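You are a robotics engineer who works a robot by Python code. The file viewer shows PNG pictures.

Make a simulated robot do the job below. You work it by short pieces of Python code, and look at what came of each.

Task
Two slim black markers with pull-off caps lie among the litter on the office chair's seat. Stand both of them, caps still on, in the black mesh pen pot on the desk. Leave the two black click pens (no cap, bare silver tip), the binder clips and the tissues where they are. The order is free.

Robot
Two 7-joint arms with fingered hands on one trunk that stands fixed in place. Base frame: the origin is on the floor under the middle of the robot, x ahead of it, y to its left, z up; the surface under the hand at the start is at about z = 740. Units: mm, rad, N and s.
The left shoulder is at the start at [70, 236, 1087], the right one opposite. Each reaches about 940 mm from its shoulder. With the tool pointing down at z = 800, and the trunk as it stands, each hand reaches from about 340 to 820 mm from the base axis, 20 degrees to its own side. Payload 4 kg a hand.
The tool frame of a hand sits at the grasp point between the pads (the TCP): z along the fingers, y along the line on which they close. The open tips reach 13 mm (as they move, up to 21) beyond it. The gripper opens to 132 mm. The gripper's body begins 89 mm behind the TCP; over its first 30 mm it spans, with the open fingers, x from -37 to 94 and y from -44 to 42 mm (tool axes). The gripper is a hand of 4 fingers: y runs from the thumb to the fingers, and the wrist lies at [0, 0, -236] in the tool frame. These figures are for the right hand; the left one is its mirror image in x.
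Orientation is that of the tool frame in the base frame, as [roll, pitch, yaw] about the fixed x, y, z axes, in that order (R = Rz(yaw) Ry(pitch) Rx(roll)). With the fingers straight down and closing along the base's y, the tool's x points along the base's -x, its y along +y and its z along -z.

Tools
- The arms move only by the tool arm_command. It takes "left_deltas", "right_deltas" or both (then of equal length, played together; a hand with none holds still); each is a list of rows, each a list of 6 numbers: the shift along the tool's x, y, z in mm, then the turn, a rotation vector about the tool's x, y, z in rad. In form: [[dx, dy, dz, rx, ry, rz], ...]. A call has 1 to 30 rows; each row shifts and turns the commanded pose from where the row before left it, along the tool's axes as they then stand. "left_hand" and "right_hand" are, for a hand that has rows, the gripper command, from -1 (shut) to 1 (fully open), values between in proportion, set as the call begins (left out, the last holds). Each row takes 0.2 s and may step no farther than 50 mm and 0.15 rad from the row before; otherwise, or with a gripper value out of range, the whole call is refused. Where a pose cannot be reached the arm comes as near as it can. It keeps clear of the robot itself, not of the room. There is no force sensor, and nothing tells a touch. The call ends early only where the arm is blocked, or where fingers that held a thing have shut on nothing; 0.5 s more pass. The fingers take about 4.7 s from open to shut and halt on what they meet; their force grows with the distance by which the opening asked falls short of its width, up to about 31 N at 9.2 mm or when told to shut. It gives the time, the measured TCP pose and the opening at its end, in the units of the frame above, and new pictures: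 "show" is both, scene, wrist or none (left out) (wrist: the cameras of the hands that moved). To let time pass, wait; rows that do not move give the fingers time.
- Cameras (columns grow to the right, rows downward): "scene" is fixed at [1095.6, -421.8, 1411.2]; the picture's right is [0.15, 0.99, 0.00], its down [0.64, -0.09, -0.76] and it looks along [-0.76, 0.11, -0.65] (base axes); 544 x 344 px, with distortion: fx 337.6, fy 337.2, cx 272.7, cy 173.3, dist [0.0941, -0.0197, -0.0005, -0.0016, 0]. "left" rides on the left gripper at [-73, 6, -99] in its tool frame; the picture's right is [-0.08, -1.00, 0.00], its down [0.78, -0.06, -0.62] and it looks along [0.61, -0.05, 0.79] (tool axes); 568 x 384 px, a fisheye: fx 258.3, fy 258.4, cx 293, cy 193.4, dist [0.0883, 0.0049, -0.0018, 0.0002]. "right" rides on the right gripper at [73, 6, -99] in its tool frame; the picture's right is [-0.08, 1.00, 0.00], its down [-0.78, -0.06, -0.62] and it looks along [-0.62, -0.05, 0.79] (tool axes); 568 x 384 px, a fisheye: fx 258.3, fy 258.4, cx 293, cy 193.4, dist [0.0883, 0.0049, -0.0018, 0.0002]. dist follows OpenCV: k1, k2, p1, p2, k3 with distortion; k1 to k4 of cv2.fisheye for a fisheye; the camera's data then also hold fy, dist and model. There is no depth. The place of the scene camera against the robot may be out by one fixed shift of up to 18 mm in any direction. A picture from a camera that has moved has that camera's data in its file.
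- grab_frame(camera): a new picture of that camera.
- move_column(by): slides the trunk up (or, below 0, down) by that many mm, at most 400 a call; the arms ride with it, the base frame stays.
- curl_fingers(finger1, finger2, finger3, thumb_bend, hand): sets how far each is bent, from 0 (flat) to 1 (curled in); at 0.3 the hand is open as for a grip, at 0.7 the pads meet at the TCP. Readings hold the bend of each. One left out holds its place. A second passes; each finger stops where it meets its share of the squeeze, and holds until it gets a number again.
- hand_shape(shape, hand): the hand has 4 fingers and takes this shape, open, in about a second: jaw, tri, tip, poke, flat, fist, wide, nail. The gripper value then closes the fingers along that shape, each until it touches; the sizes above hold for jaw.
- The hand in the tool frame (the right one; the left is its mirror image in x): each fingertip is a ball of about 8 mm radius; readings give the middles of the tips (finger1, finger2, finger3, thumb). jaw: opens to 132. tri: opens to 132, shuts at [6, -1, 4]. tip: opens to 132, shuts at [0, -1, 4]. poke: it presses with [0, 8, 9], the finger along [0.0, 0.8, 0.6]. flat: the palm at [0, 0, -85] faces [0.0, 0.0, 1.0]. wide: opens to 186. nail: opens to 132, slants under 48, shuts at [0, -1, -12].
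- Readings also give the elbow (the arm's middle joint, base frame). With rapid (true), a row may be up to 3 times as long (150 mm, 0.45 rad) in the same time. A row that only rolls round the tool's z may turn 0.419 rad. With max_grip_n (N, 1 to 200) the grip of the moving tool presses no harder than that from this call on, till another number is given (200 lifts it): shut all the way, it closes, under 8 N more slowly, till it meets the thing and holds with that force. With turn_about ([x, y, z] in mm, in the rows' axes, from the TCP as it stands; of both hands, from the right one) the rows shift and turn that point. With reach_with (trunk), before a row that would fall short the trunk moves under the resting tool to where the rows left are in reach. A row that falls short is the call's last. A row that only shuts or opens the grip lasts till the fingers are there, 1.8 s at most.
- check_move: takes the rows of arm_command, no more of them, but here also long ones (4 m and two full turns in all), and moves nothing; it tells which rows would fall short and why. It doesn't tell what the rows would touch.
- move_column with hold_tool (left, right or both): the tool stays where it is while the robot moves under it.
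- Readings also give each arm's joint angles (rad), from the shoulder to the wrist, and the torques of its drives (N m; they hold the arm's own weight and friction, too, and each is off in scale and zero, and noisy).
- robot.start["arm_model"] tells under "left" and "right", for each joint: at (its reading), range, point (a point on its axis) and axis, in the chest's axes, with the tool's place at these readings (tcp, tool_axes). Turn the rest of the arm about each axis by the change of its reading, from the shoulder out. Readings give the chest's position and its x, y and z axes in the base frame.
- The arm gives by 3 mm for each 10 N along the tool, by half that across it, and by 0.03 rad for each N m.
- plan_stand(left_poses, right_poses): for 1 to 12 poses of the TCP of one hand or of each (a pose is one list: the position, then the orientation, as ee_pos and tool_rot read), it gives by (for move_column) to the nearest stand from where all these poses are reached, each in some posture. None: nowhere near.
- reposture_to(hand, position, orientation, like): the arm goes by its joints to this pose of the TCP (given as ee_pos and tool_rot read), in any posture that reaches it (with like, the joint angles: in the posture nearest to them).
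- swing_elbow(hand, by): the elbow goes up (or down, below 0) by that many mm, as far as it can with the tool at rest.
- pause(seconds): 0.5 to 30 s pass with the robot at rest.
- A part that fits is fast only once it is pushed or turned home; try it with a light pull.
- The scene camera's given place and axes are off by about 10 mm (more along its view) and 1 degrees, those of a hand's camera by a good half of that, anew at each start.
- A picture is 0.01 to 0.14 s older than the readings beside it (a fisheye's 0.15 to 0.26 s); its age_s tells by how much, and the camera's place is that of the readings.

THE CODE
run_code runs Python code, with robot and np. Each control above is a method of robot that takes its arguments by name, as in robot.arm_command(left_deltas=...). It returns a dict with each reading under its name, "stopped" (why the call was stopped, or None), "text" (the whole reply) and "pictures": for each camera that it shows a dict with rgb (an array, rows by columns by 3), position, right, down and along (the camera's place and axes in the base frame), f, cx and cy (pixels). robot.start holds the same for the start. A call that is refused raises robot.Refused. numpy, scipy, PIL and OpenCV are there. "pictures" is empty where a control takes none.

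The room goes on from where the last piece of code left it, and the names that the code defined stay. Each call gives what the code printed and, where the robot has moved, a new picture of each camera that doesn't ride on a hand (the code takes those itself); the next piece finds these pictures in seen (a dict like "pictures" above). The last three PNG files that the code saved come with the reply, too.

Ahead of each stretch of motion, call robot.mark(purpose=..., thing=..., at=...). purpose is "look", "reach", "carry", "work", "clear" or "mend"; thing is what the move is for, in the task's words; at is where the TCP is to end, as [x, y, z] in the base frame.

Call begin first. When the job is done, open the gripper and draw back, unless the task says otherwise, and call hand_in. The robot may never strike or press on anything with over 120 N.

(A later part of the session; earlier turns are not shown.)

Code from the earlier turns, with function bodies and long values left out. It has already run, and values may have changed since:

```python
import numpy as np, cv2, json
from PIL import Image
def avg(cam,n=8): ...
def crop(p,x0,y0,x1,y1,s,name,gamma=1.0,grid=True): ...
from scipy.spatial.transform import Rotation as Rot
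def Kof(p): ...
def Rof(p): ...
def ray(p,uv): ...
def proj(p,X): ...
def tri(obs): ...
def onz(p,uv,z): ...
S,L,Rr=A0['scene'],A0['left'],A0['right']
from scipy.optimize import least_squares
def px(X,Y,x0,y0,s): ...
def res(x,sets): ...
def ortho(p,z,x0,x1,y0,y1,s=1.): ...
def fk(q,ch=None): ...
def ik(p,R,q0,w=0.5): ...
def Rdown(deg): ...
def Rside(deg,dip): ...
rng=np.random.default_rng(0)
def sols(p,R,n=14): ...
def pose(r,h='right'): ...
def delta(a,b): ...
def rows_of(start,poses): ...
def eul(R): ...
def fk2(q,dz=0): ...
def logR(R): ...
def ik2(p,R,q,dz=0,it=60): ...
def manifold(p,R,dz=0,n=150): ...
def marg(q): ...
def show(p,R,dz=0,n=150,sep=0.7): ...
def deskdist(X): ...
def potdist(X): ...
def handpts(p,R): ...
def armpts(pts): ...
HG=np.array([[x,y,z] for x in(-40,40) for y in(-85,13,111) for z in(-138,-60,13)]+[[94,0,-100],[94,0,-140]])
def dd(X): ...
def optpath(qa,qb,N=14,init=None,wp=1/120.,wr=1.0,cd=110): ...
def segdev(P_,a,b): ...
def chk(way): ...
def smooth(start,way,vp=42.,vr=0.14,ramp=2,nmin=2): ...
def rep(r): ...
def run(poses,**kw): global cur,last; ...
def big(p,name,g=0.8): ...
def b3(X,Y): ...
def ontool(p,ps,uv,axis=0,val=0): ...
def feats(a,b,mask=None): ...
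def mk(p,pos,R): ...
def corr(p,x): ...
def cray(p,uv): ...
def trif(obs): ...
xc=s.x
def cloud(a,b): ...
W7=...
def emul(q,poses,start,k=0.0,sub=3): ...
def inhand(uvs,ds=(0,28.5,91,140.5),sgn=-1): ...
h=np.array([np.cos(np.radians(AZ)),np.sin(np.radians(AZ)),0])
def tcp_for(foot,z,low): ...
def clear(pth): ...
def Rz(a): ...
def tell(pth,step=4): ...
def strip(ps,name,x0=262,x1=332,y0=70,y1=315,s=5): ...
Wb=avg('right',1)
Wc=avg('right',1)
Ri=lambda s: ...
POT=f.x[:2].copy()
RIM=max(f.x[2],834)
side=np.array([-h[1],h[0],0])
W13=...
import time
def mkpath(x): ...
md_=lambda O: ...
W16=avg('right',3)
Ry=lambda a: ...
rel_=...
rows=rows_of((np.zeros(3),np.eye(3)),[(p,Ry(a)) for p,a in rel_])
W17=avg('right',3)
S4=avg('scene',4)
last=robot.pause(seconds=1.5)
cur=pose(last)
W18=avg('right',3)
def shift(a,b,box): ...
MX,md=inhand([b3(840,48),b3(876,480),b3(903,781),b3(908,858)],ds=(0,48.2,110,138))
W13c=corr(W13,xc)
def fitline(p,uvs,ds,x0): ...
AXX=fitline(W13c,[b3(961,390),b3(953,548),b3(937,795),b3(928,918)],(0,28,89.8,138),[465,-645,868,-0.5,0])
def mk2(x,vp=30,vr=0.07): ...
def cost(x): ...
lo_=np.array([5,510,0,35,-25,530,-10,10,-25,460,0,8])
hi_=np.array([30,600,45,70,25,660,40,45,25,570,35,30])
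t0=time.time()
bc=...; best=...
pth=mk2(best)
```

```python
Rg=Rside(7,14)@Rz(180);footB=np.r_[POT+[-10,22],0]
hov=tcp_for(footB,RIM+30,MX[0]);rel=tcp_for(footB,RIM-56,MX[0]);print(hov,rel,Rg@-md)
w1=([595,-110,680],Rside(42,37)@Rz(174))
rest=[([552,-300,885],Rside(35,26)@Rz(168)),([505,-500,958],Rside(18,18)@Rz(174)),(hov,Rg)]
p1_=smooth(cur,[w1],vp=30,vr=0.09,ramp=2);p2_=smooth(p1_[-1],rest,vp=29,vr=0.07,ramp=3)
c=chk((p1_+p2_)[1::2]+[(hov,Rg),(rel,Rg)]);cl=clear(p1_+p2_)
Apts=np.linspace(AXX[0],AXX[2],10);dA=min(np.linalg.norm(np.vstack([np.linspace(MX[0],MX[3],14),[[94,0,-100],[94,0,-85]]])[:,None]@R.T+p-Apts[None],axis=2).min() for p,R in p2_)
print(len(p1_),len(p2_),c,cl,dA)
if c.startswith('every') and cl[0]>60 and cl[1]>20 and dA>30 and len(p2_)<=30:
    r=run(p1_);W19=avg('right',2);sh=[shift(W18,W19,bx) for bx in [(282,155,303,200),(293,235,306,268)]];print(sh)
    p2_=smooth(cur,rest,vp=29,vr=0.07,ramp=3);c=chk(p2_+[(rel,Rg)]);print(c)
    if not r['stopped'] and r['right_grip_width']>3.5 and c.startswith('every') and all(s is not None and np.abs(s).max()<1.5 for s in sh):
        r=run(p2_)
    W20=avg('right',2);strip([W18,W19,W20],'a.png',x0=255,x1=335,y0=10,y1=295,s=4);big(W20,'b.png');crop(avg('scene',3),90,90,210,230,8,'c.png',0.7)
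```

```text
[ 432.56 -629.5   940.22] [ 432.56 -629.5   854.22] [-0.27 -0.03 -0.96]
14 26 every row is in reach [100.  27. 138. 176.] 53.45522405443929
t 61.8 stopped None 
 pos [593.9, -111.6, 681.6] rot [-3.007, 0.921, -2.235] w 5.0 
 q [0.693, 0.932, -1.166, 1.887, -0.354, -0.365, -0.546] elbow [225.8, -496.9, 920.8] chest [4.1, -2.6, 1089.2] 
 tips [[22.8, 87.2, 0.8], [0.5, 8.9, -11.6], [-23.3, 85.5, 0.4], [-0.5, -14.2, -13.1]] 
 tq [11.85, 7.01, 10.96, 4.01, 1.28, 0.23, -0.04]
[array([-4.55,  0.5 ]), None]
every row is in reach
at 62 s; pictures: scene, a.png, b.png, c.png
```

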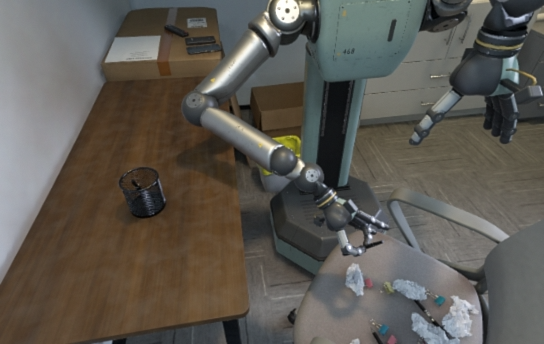

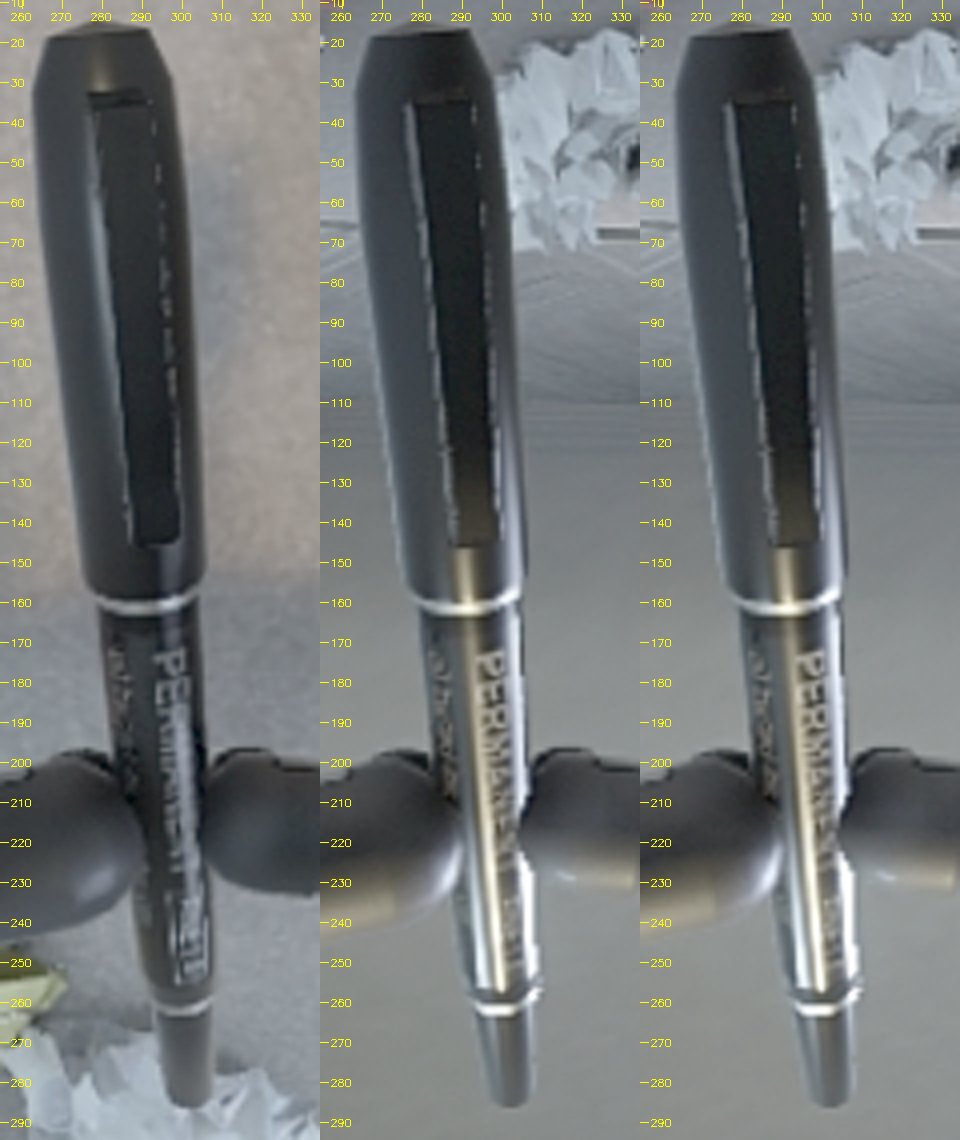

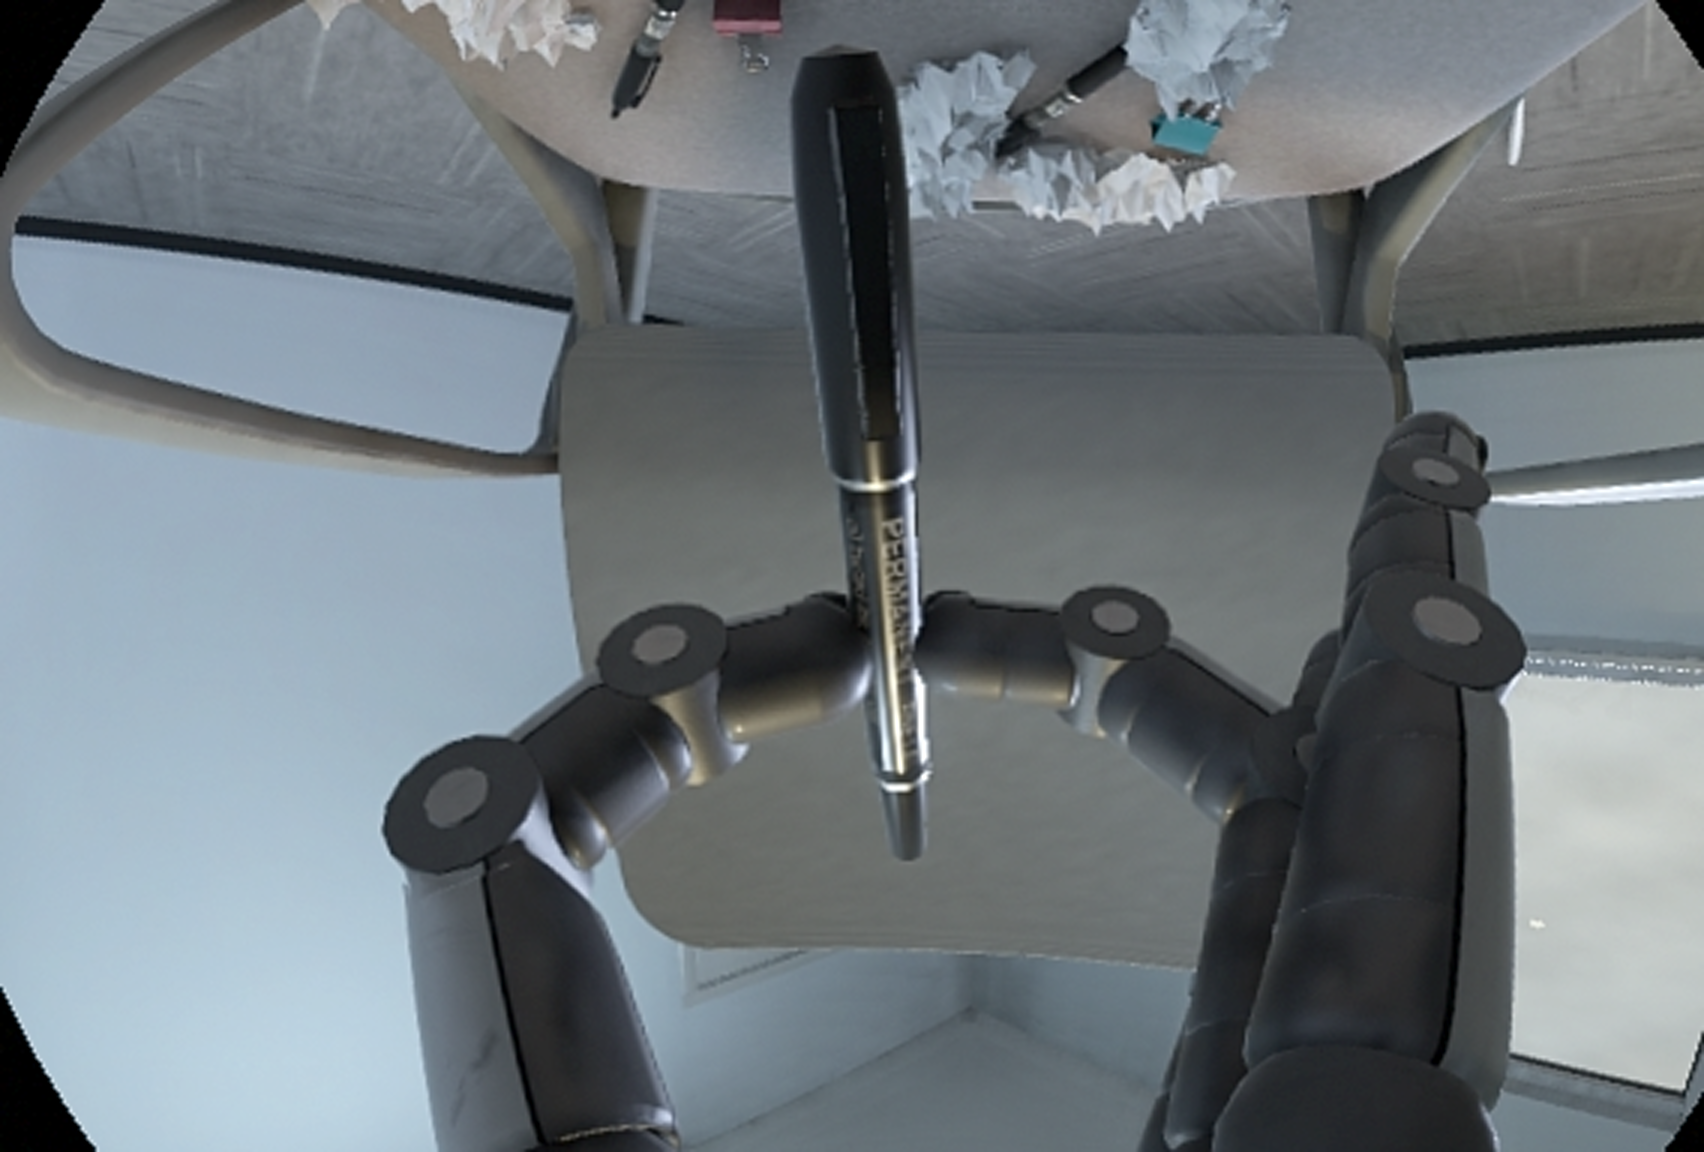

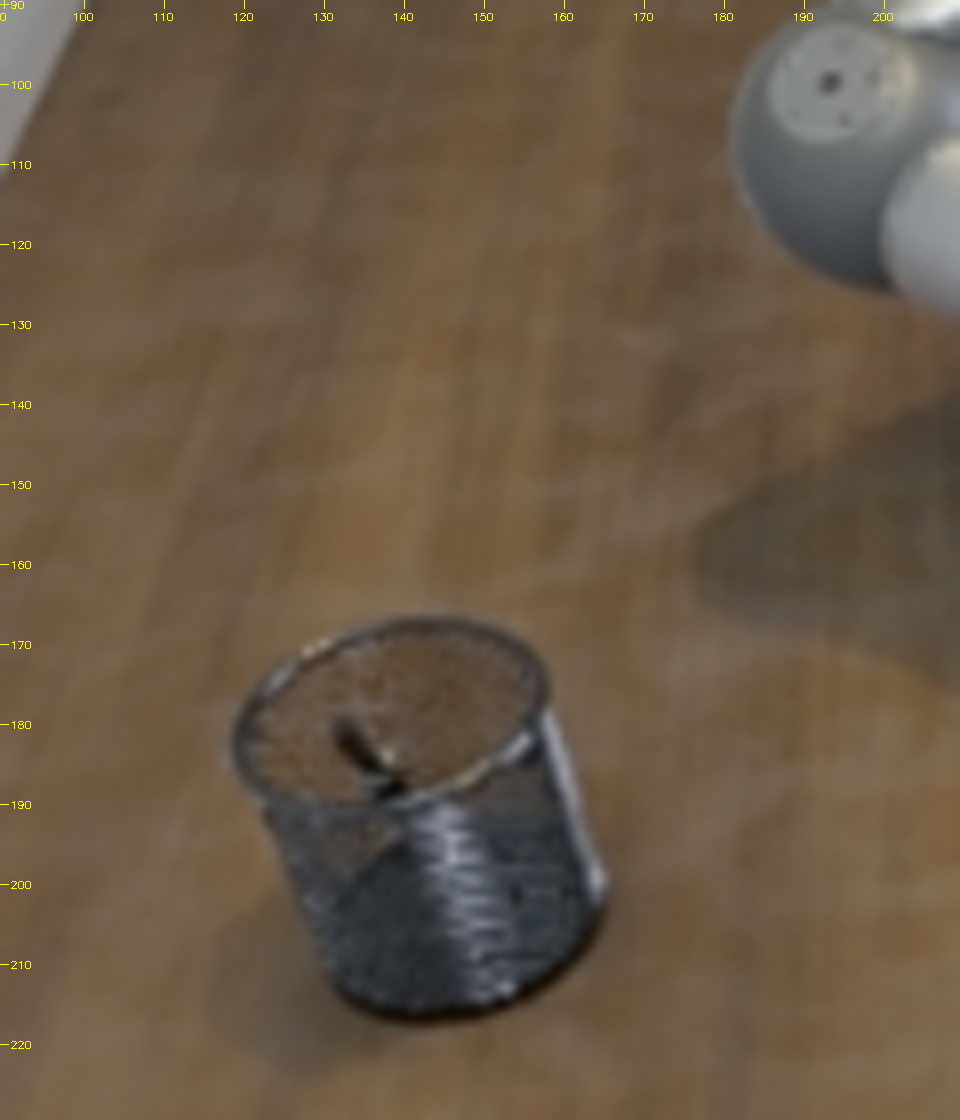

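```python
footB=np.r_[POT+[-14,21],0]
hov=tcp_for(footB,RIM+28,MX[0]);rel=tcp_for(footB,RIM-56,MX[0]);rest[-1]=(hov,Rg)
p2_=smooth(cur,rest,vp=29,vr=0.07,ramp=3);c=chk(p2_+[(rel,Rg)]);print(len(p2_),c)
if c.startswith('every'):
    r=run(p2_);W20=avg('right',2);strip([W18,W20],'a.png',x0=255,x1=335,y0=10,y1=295,s=4);big(W20,'b.png')
    S5=avg('scene',3);L5=avg('left',3)
    crop(S5,90,100,210,230,7,'/tmp/t.bmp',0.7);i1=np.array(Image.open('/tmp/t.bmp'));crop(L5,488,170,568,300,7,'/tmp/t.bmp',0.6);Image.fromarray(np.hstack([i1,np.array(Image.open('/tmp/t.bmp'))])).save('c.png')
    print('cap end',cur[1]@MX[0]+cur[0],'pot',POT)
```

```text
26 every row is in reach
t 68.1 stopped None 
 pos [428.4, -627.8, 939.3] rot [3.135, 1.33, -3.025] w 4.6 
 q [0.934, 2.187, -1.66, 1.941, 0.489, 0.358, 0.037] elbow [-73.2, -535.6, 1190.9] chest [2.8, -2.1, 1088.3] 
 tips [[22.8, 87.2, 0.8], [0.5, 8.9, -11.6], [-23.3, 85.5, 0.4], [0.0, -14.3, -12.2]] 
 tq [-1.35, 14.53, 10.98, -0.53, 1.61, -0.11, -0.01]
cap end [ 394.2  -633.16  865.54] pot [ 408.11 -656.98]
at 68 s; pictures: scene, a.png, b.png, c.png
```

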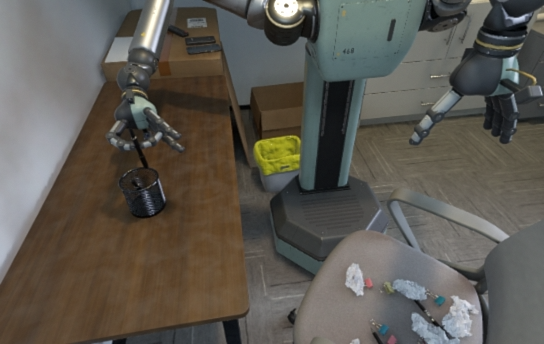

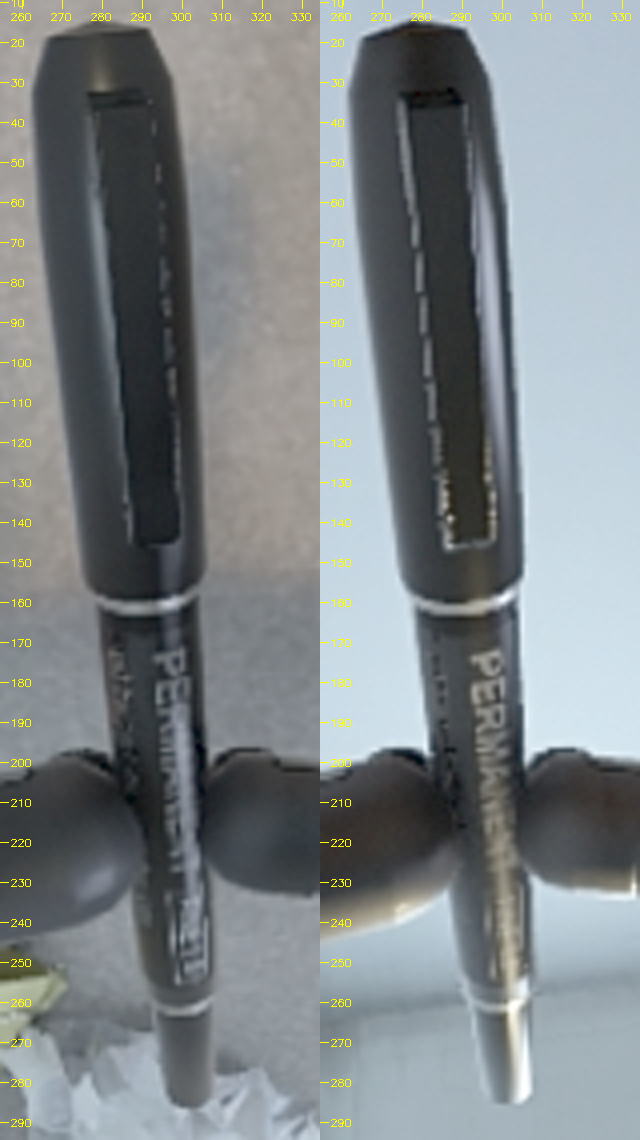

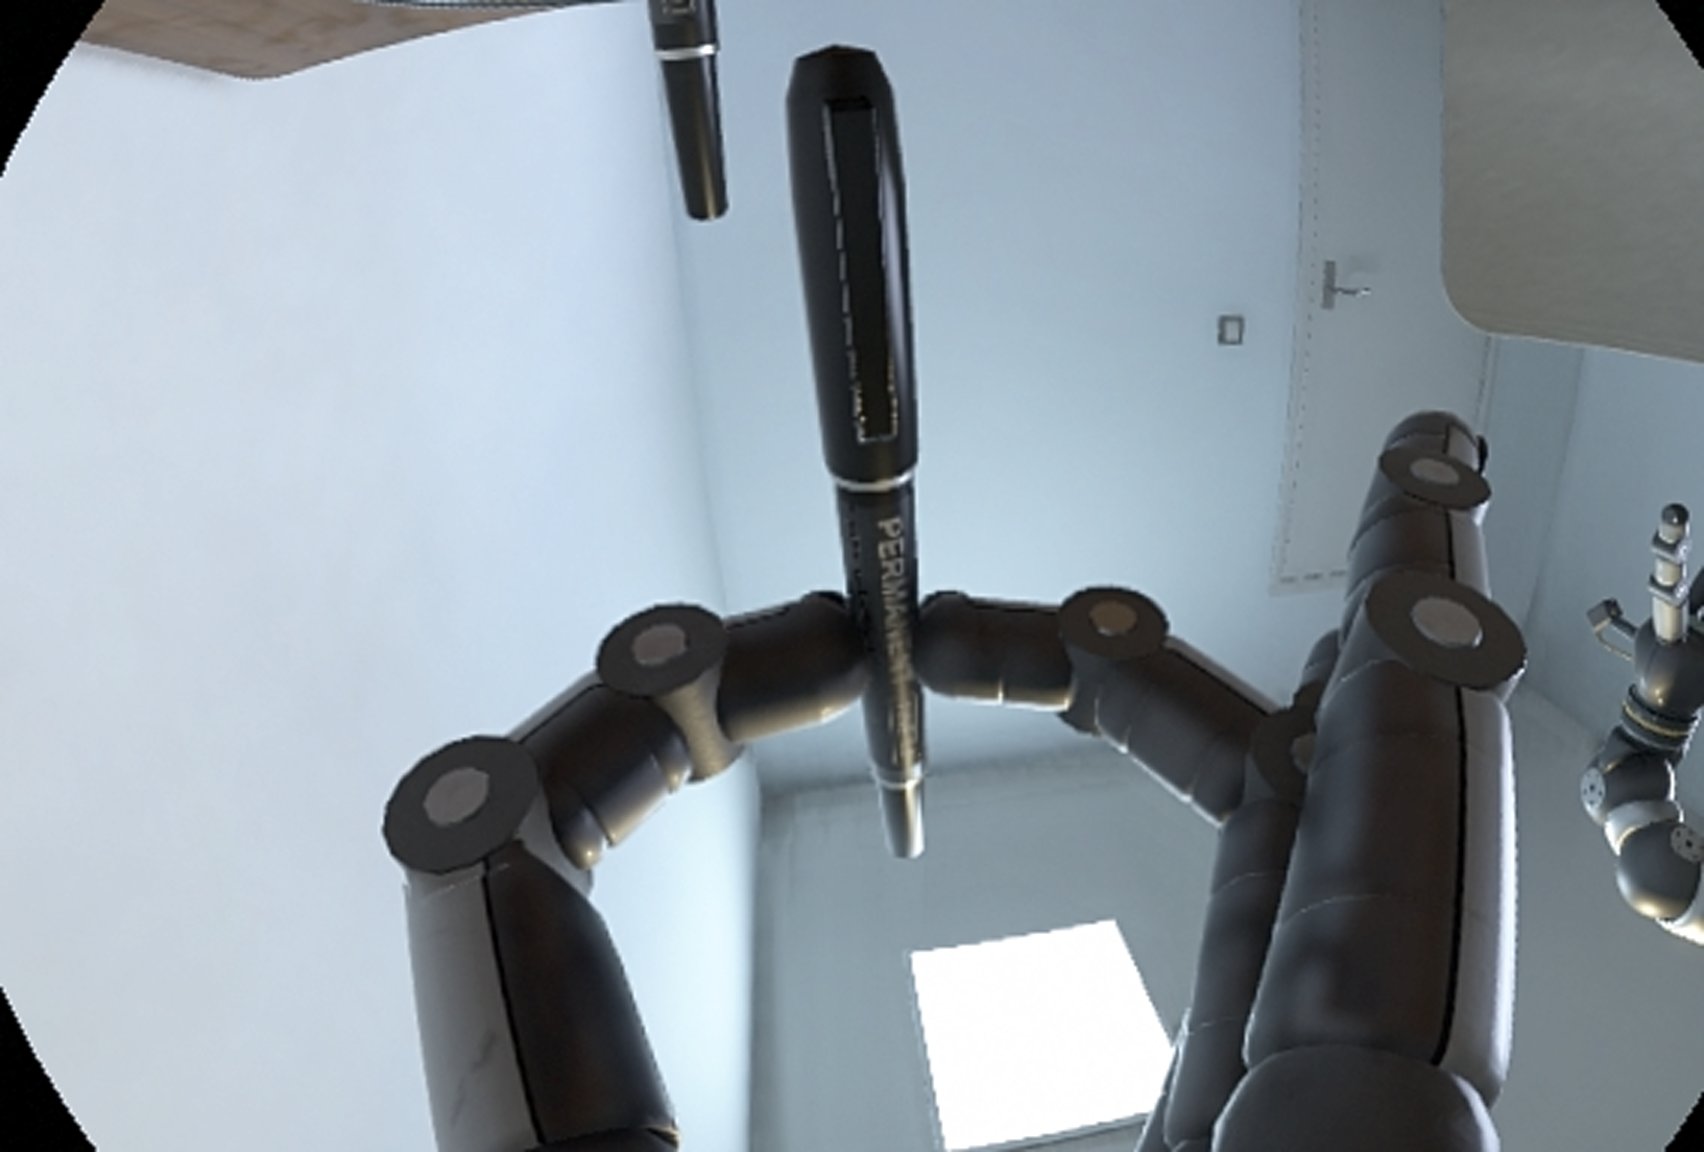

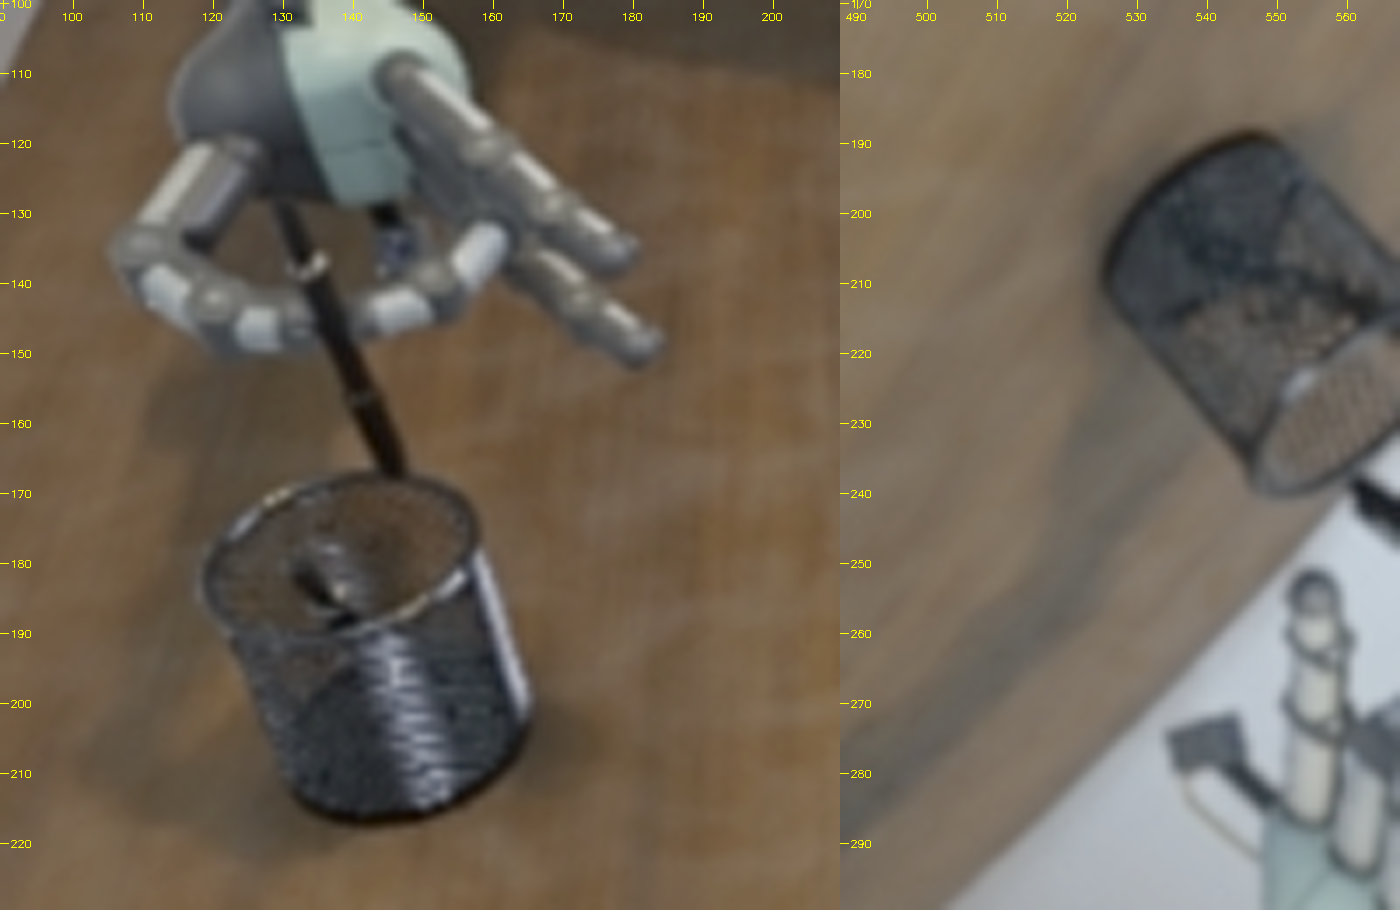

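```python
e=proj(corr(W20,xc),AXX[:2])*3+1.5-[[708,212],[686,52]];print('first marker, predicted minus seen (1/3 px)',e)
if np.abs(e).max()<35:
    r=run(smooth(cur,[(rel+[0,-1,1],Rg)],vp=15));W21=avg('right',2);big(W21,'a.png')
    if not r['stopped'] and np.linalg.norm(cur[0]-rel)<6:
        robot.mark(purpose='clear',thing='the second marker',at=[385,-600,970])
        last=robot.arm_command(right_deltas=[[0]*6],right_hand=-0.6);rep(last);cur=pose(last)
        W22=avg('right',2);big(W22,'b.png');crop(avg('scene',3),90,120,210,230,8,'c.png',0.7)
```

```text
first marker, predicted minus seen (1/3 px) [[ 5.43 -1.5 ]
 [ 6.06 -8.11]]
t 70.0 stopped None 
 pos [430.6, -632.0, 855.5] rot [-3.117, 1.325, -2.995] w 4.6 
 q [0.969, 2.018, -1.887, 1.822, 0.653, 0.337, -0.04] elbow [-38.6, -561.7, 1150.4] chest [3.0, -2.3, 1088.3] 
 tips [[22.8, 87.2, 0.8], [0.5, 8.9, -11.6], [-23.3, 85.5, 0.4], [0.0, -14.3, -12.2]] 
 tq [0.06, 14.48, 9.59, -0.26, 1.69, -0.07, 0.01]
t 71.7 stopped None 
 pos [430.5, -631.9, 855.8] rot [-3.119, 1.322, -2.997] w 26.1 
 q [0.969, 2.018, -1.885, 1.824, 0.651, 0.337, -0.04] elbow [-38.6, -561.7, 1150.4] chest [2.9, -2.2, 1088.3] 
 tips [[23.4, 102.4, -11.0], [-0.1, 21.4, -10.4], [-23.0, 101.8, -10.9], [0.3, -22.7, -11.4]] 
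 tq [-0.05, 13.84, 9.28, -0.26, 1.64, 0.03, 0.01]
at 72 s; pictures: scene, a.png, b.png, c.png
```

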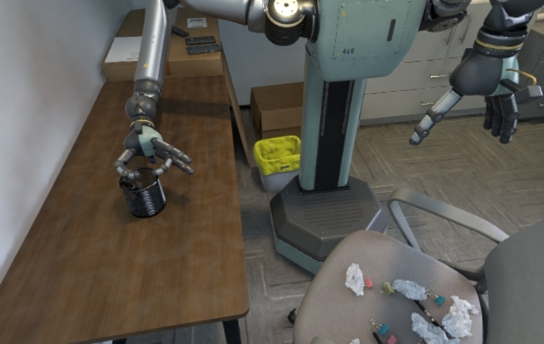

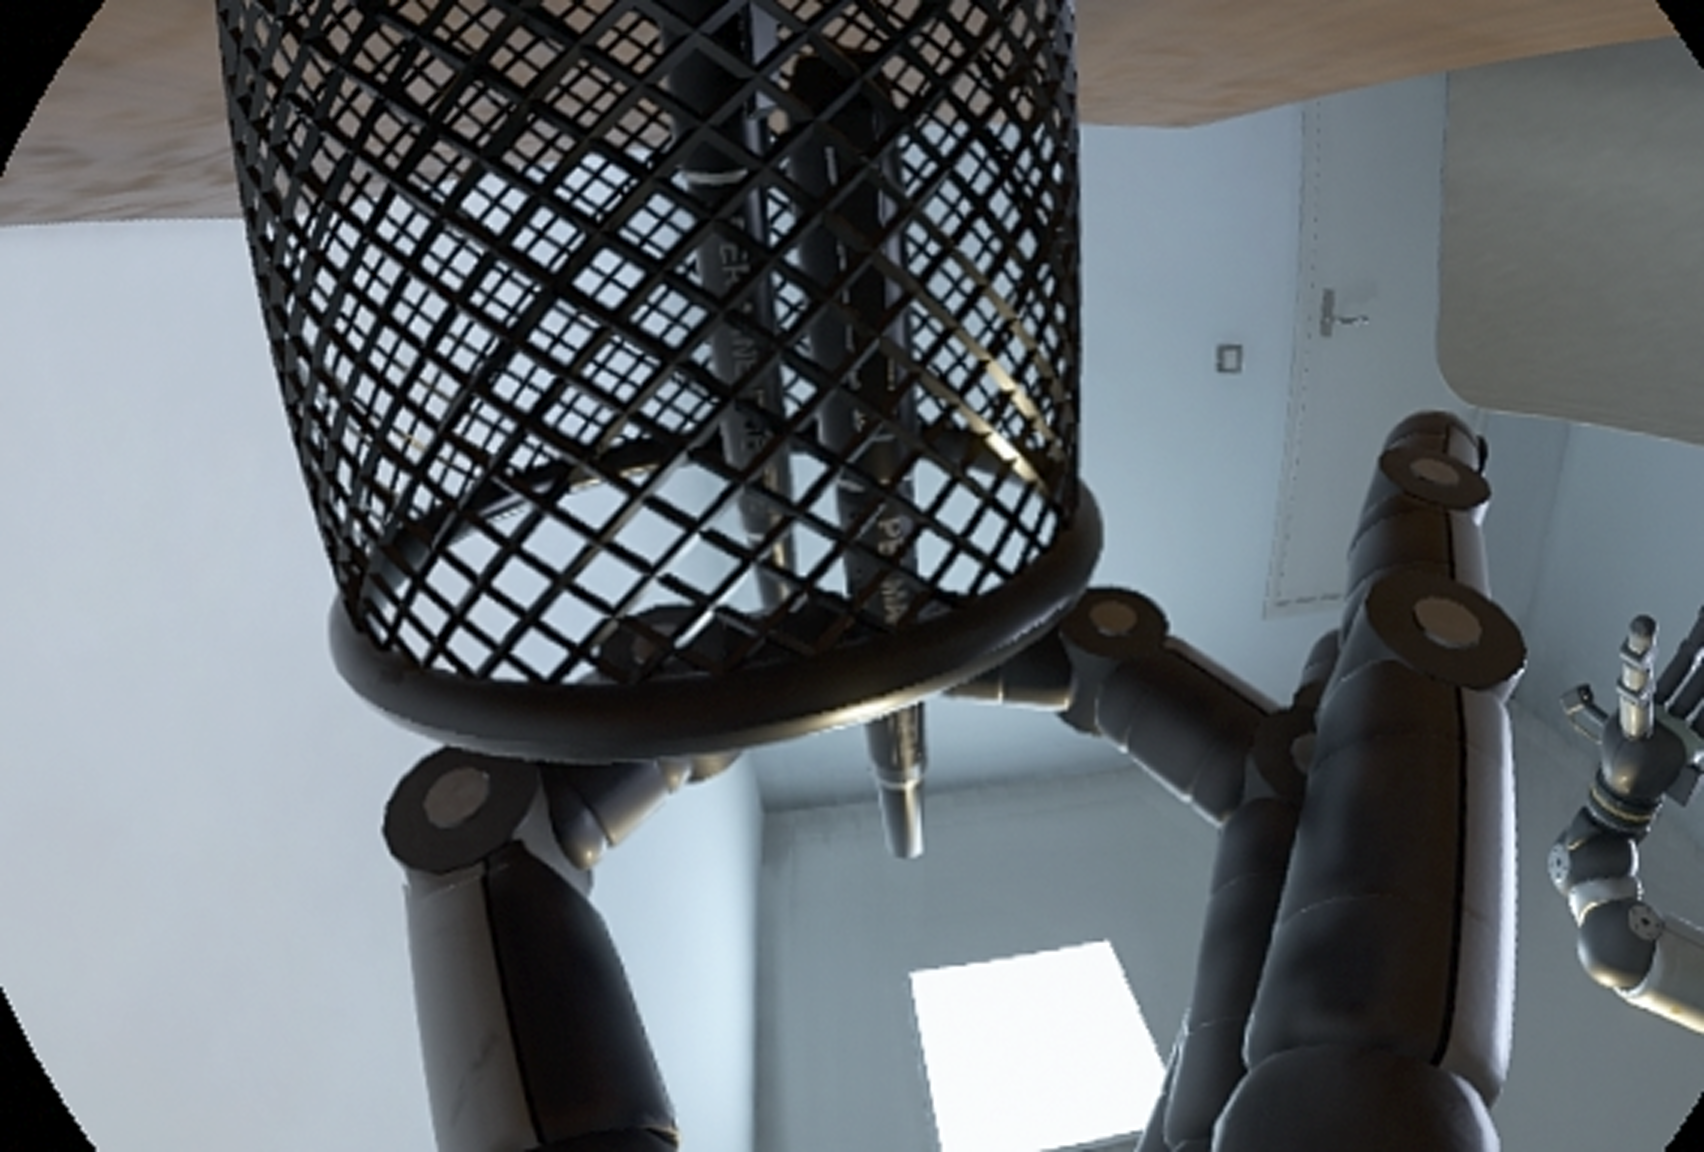

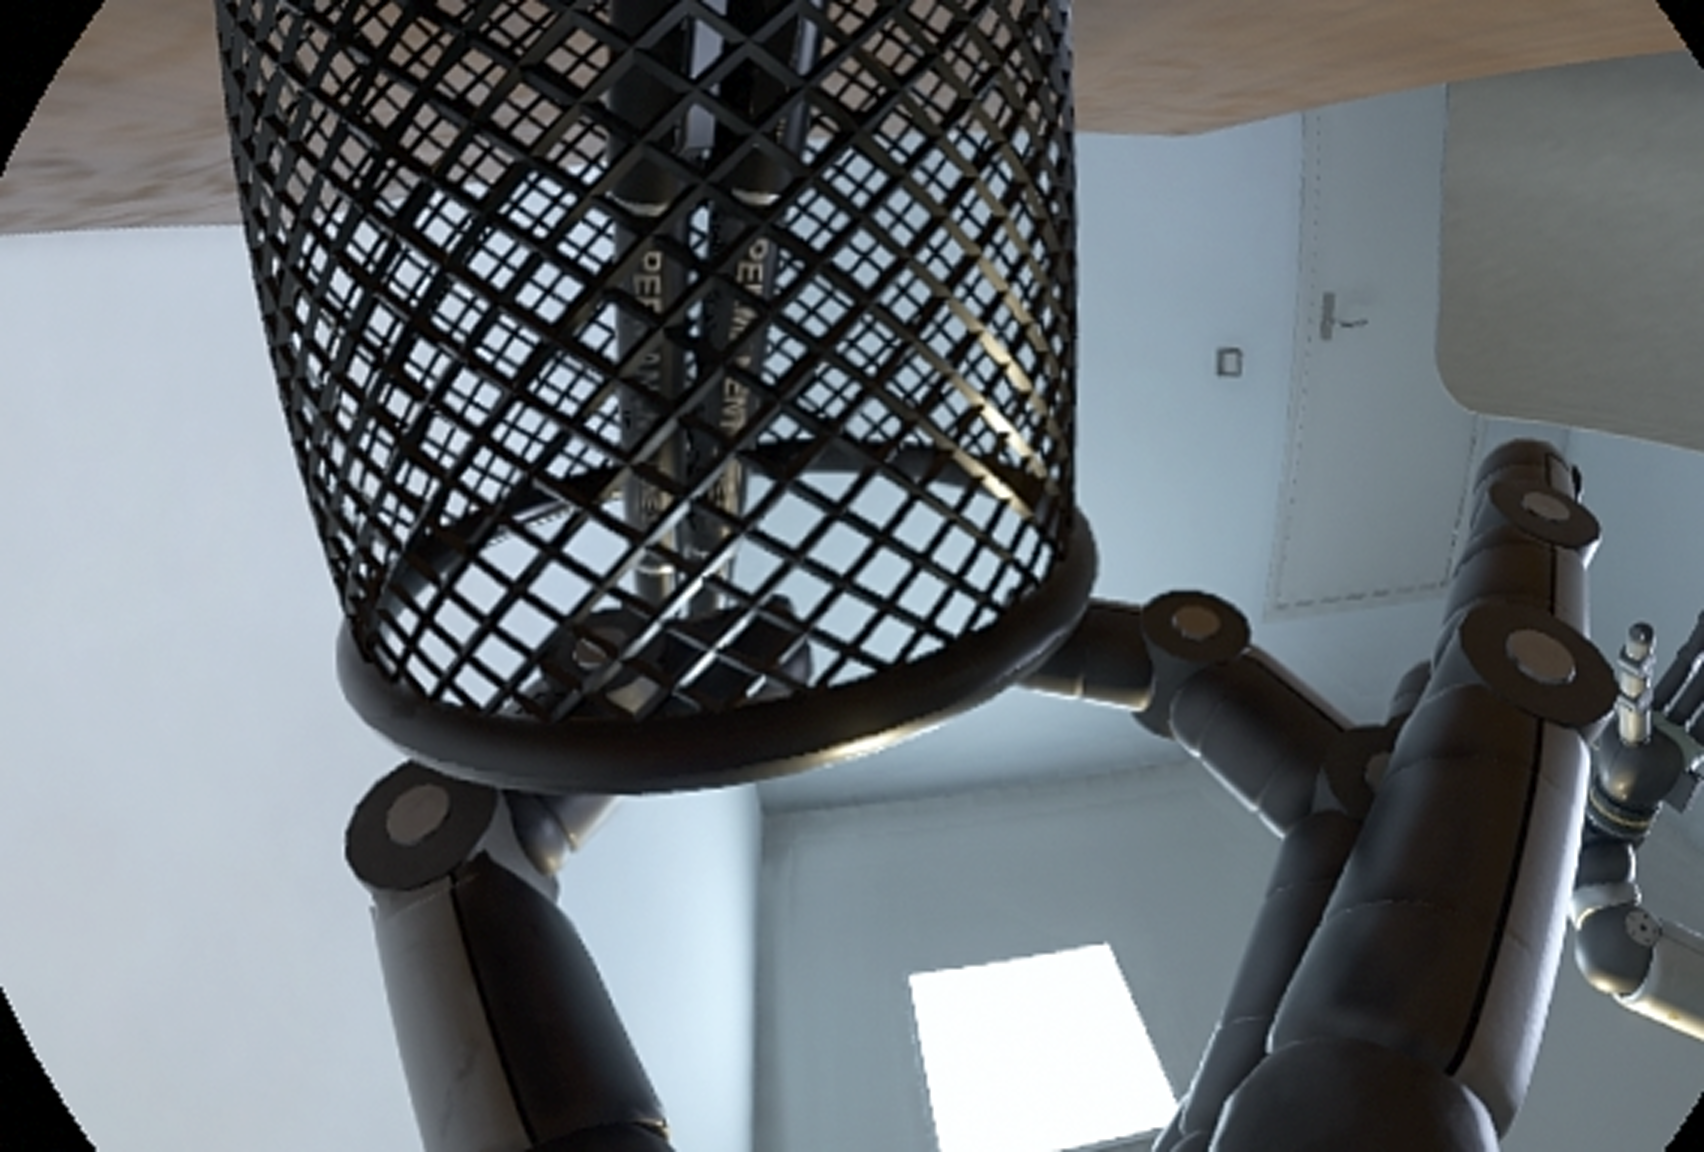

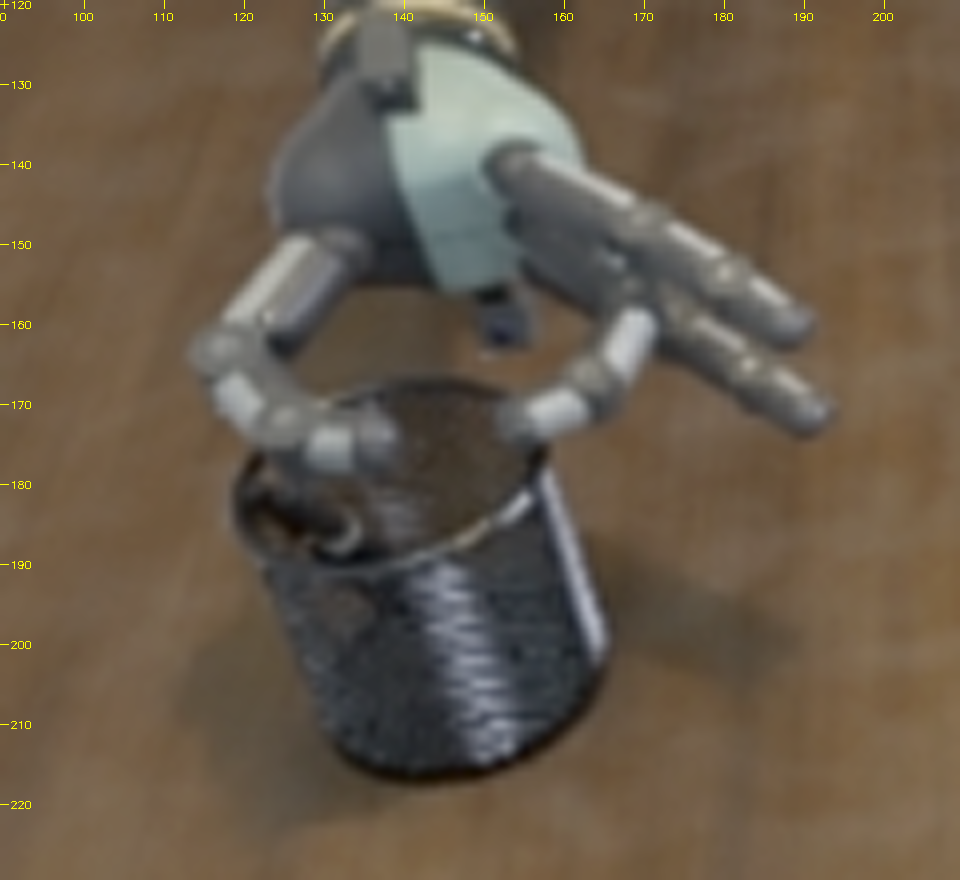

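```python
pth=smooth(cur,[([405,-630,895],Rg),([385,-600,970],Rg)],vp=14,ramp=1);c=chk(pth);print(len(pth),c)
r=run(pth,right_hand=1,max_grip_n=200)
S6=avg('scene',4);L6=avg('left',4);W23=avg('right',2)
big(W23,'a.png')
crop(S6,100,150,180,230,9,'/tmp/t.bmp',0.6);i1=np.array(Image.open('/tmp/t.bmp'));crop(L6,498,175,568,255,9,'/tmp/t.bmp',0.5);Image.fromarray(np.hstack([i1,np.array(Image.open('/tmp/t.bmp'))])).save('b.png')
strip([S,S6],'/tmp/u.bmp',x0=320,x1=490,y0=240,y1=344,s=5);i1=np.array(Image.open('/tmp/u.bmp'));strip([L,L6],'/tmp/u.bmp',x0=205,x1=375,y0=0,y1=115,s=5);Image.fromarray(np.vstack([i1,np.array(Image.open('/tmp/u.bmp'))])).save('c.png')
```

```text
11 every row is in reach
t 74.3 stopped None 
 pos [383.0, -600.9, 968.8] rot [3.126, 1.326, -3.034] w 132.1 
 q [0.873, 2.361, -1.667, 2.094, 0.546, 0.382, 0.051] elbow [-107.4, -501.6, 1231.4] chest [2.5, -1.7, 1088.3] 
 tips [[23.7, 101.9, -12.8], [-0.1, 74.6, 5.0], [-23.5, 102.3, -12.3], [0.2, -76.4, 5.1]] 
 tq [-2.71, 13.14, 9.25, -0.97, 1.65, 0.03, 0.09]
at 74 s; pictures: scene, a.png, b.png, c.png
```

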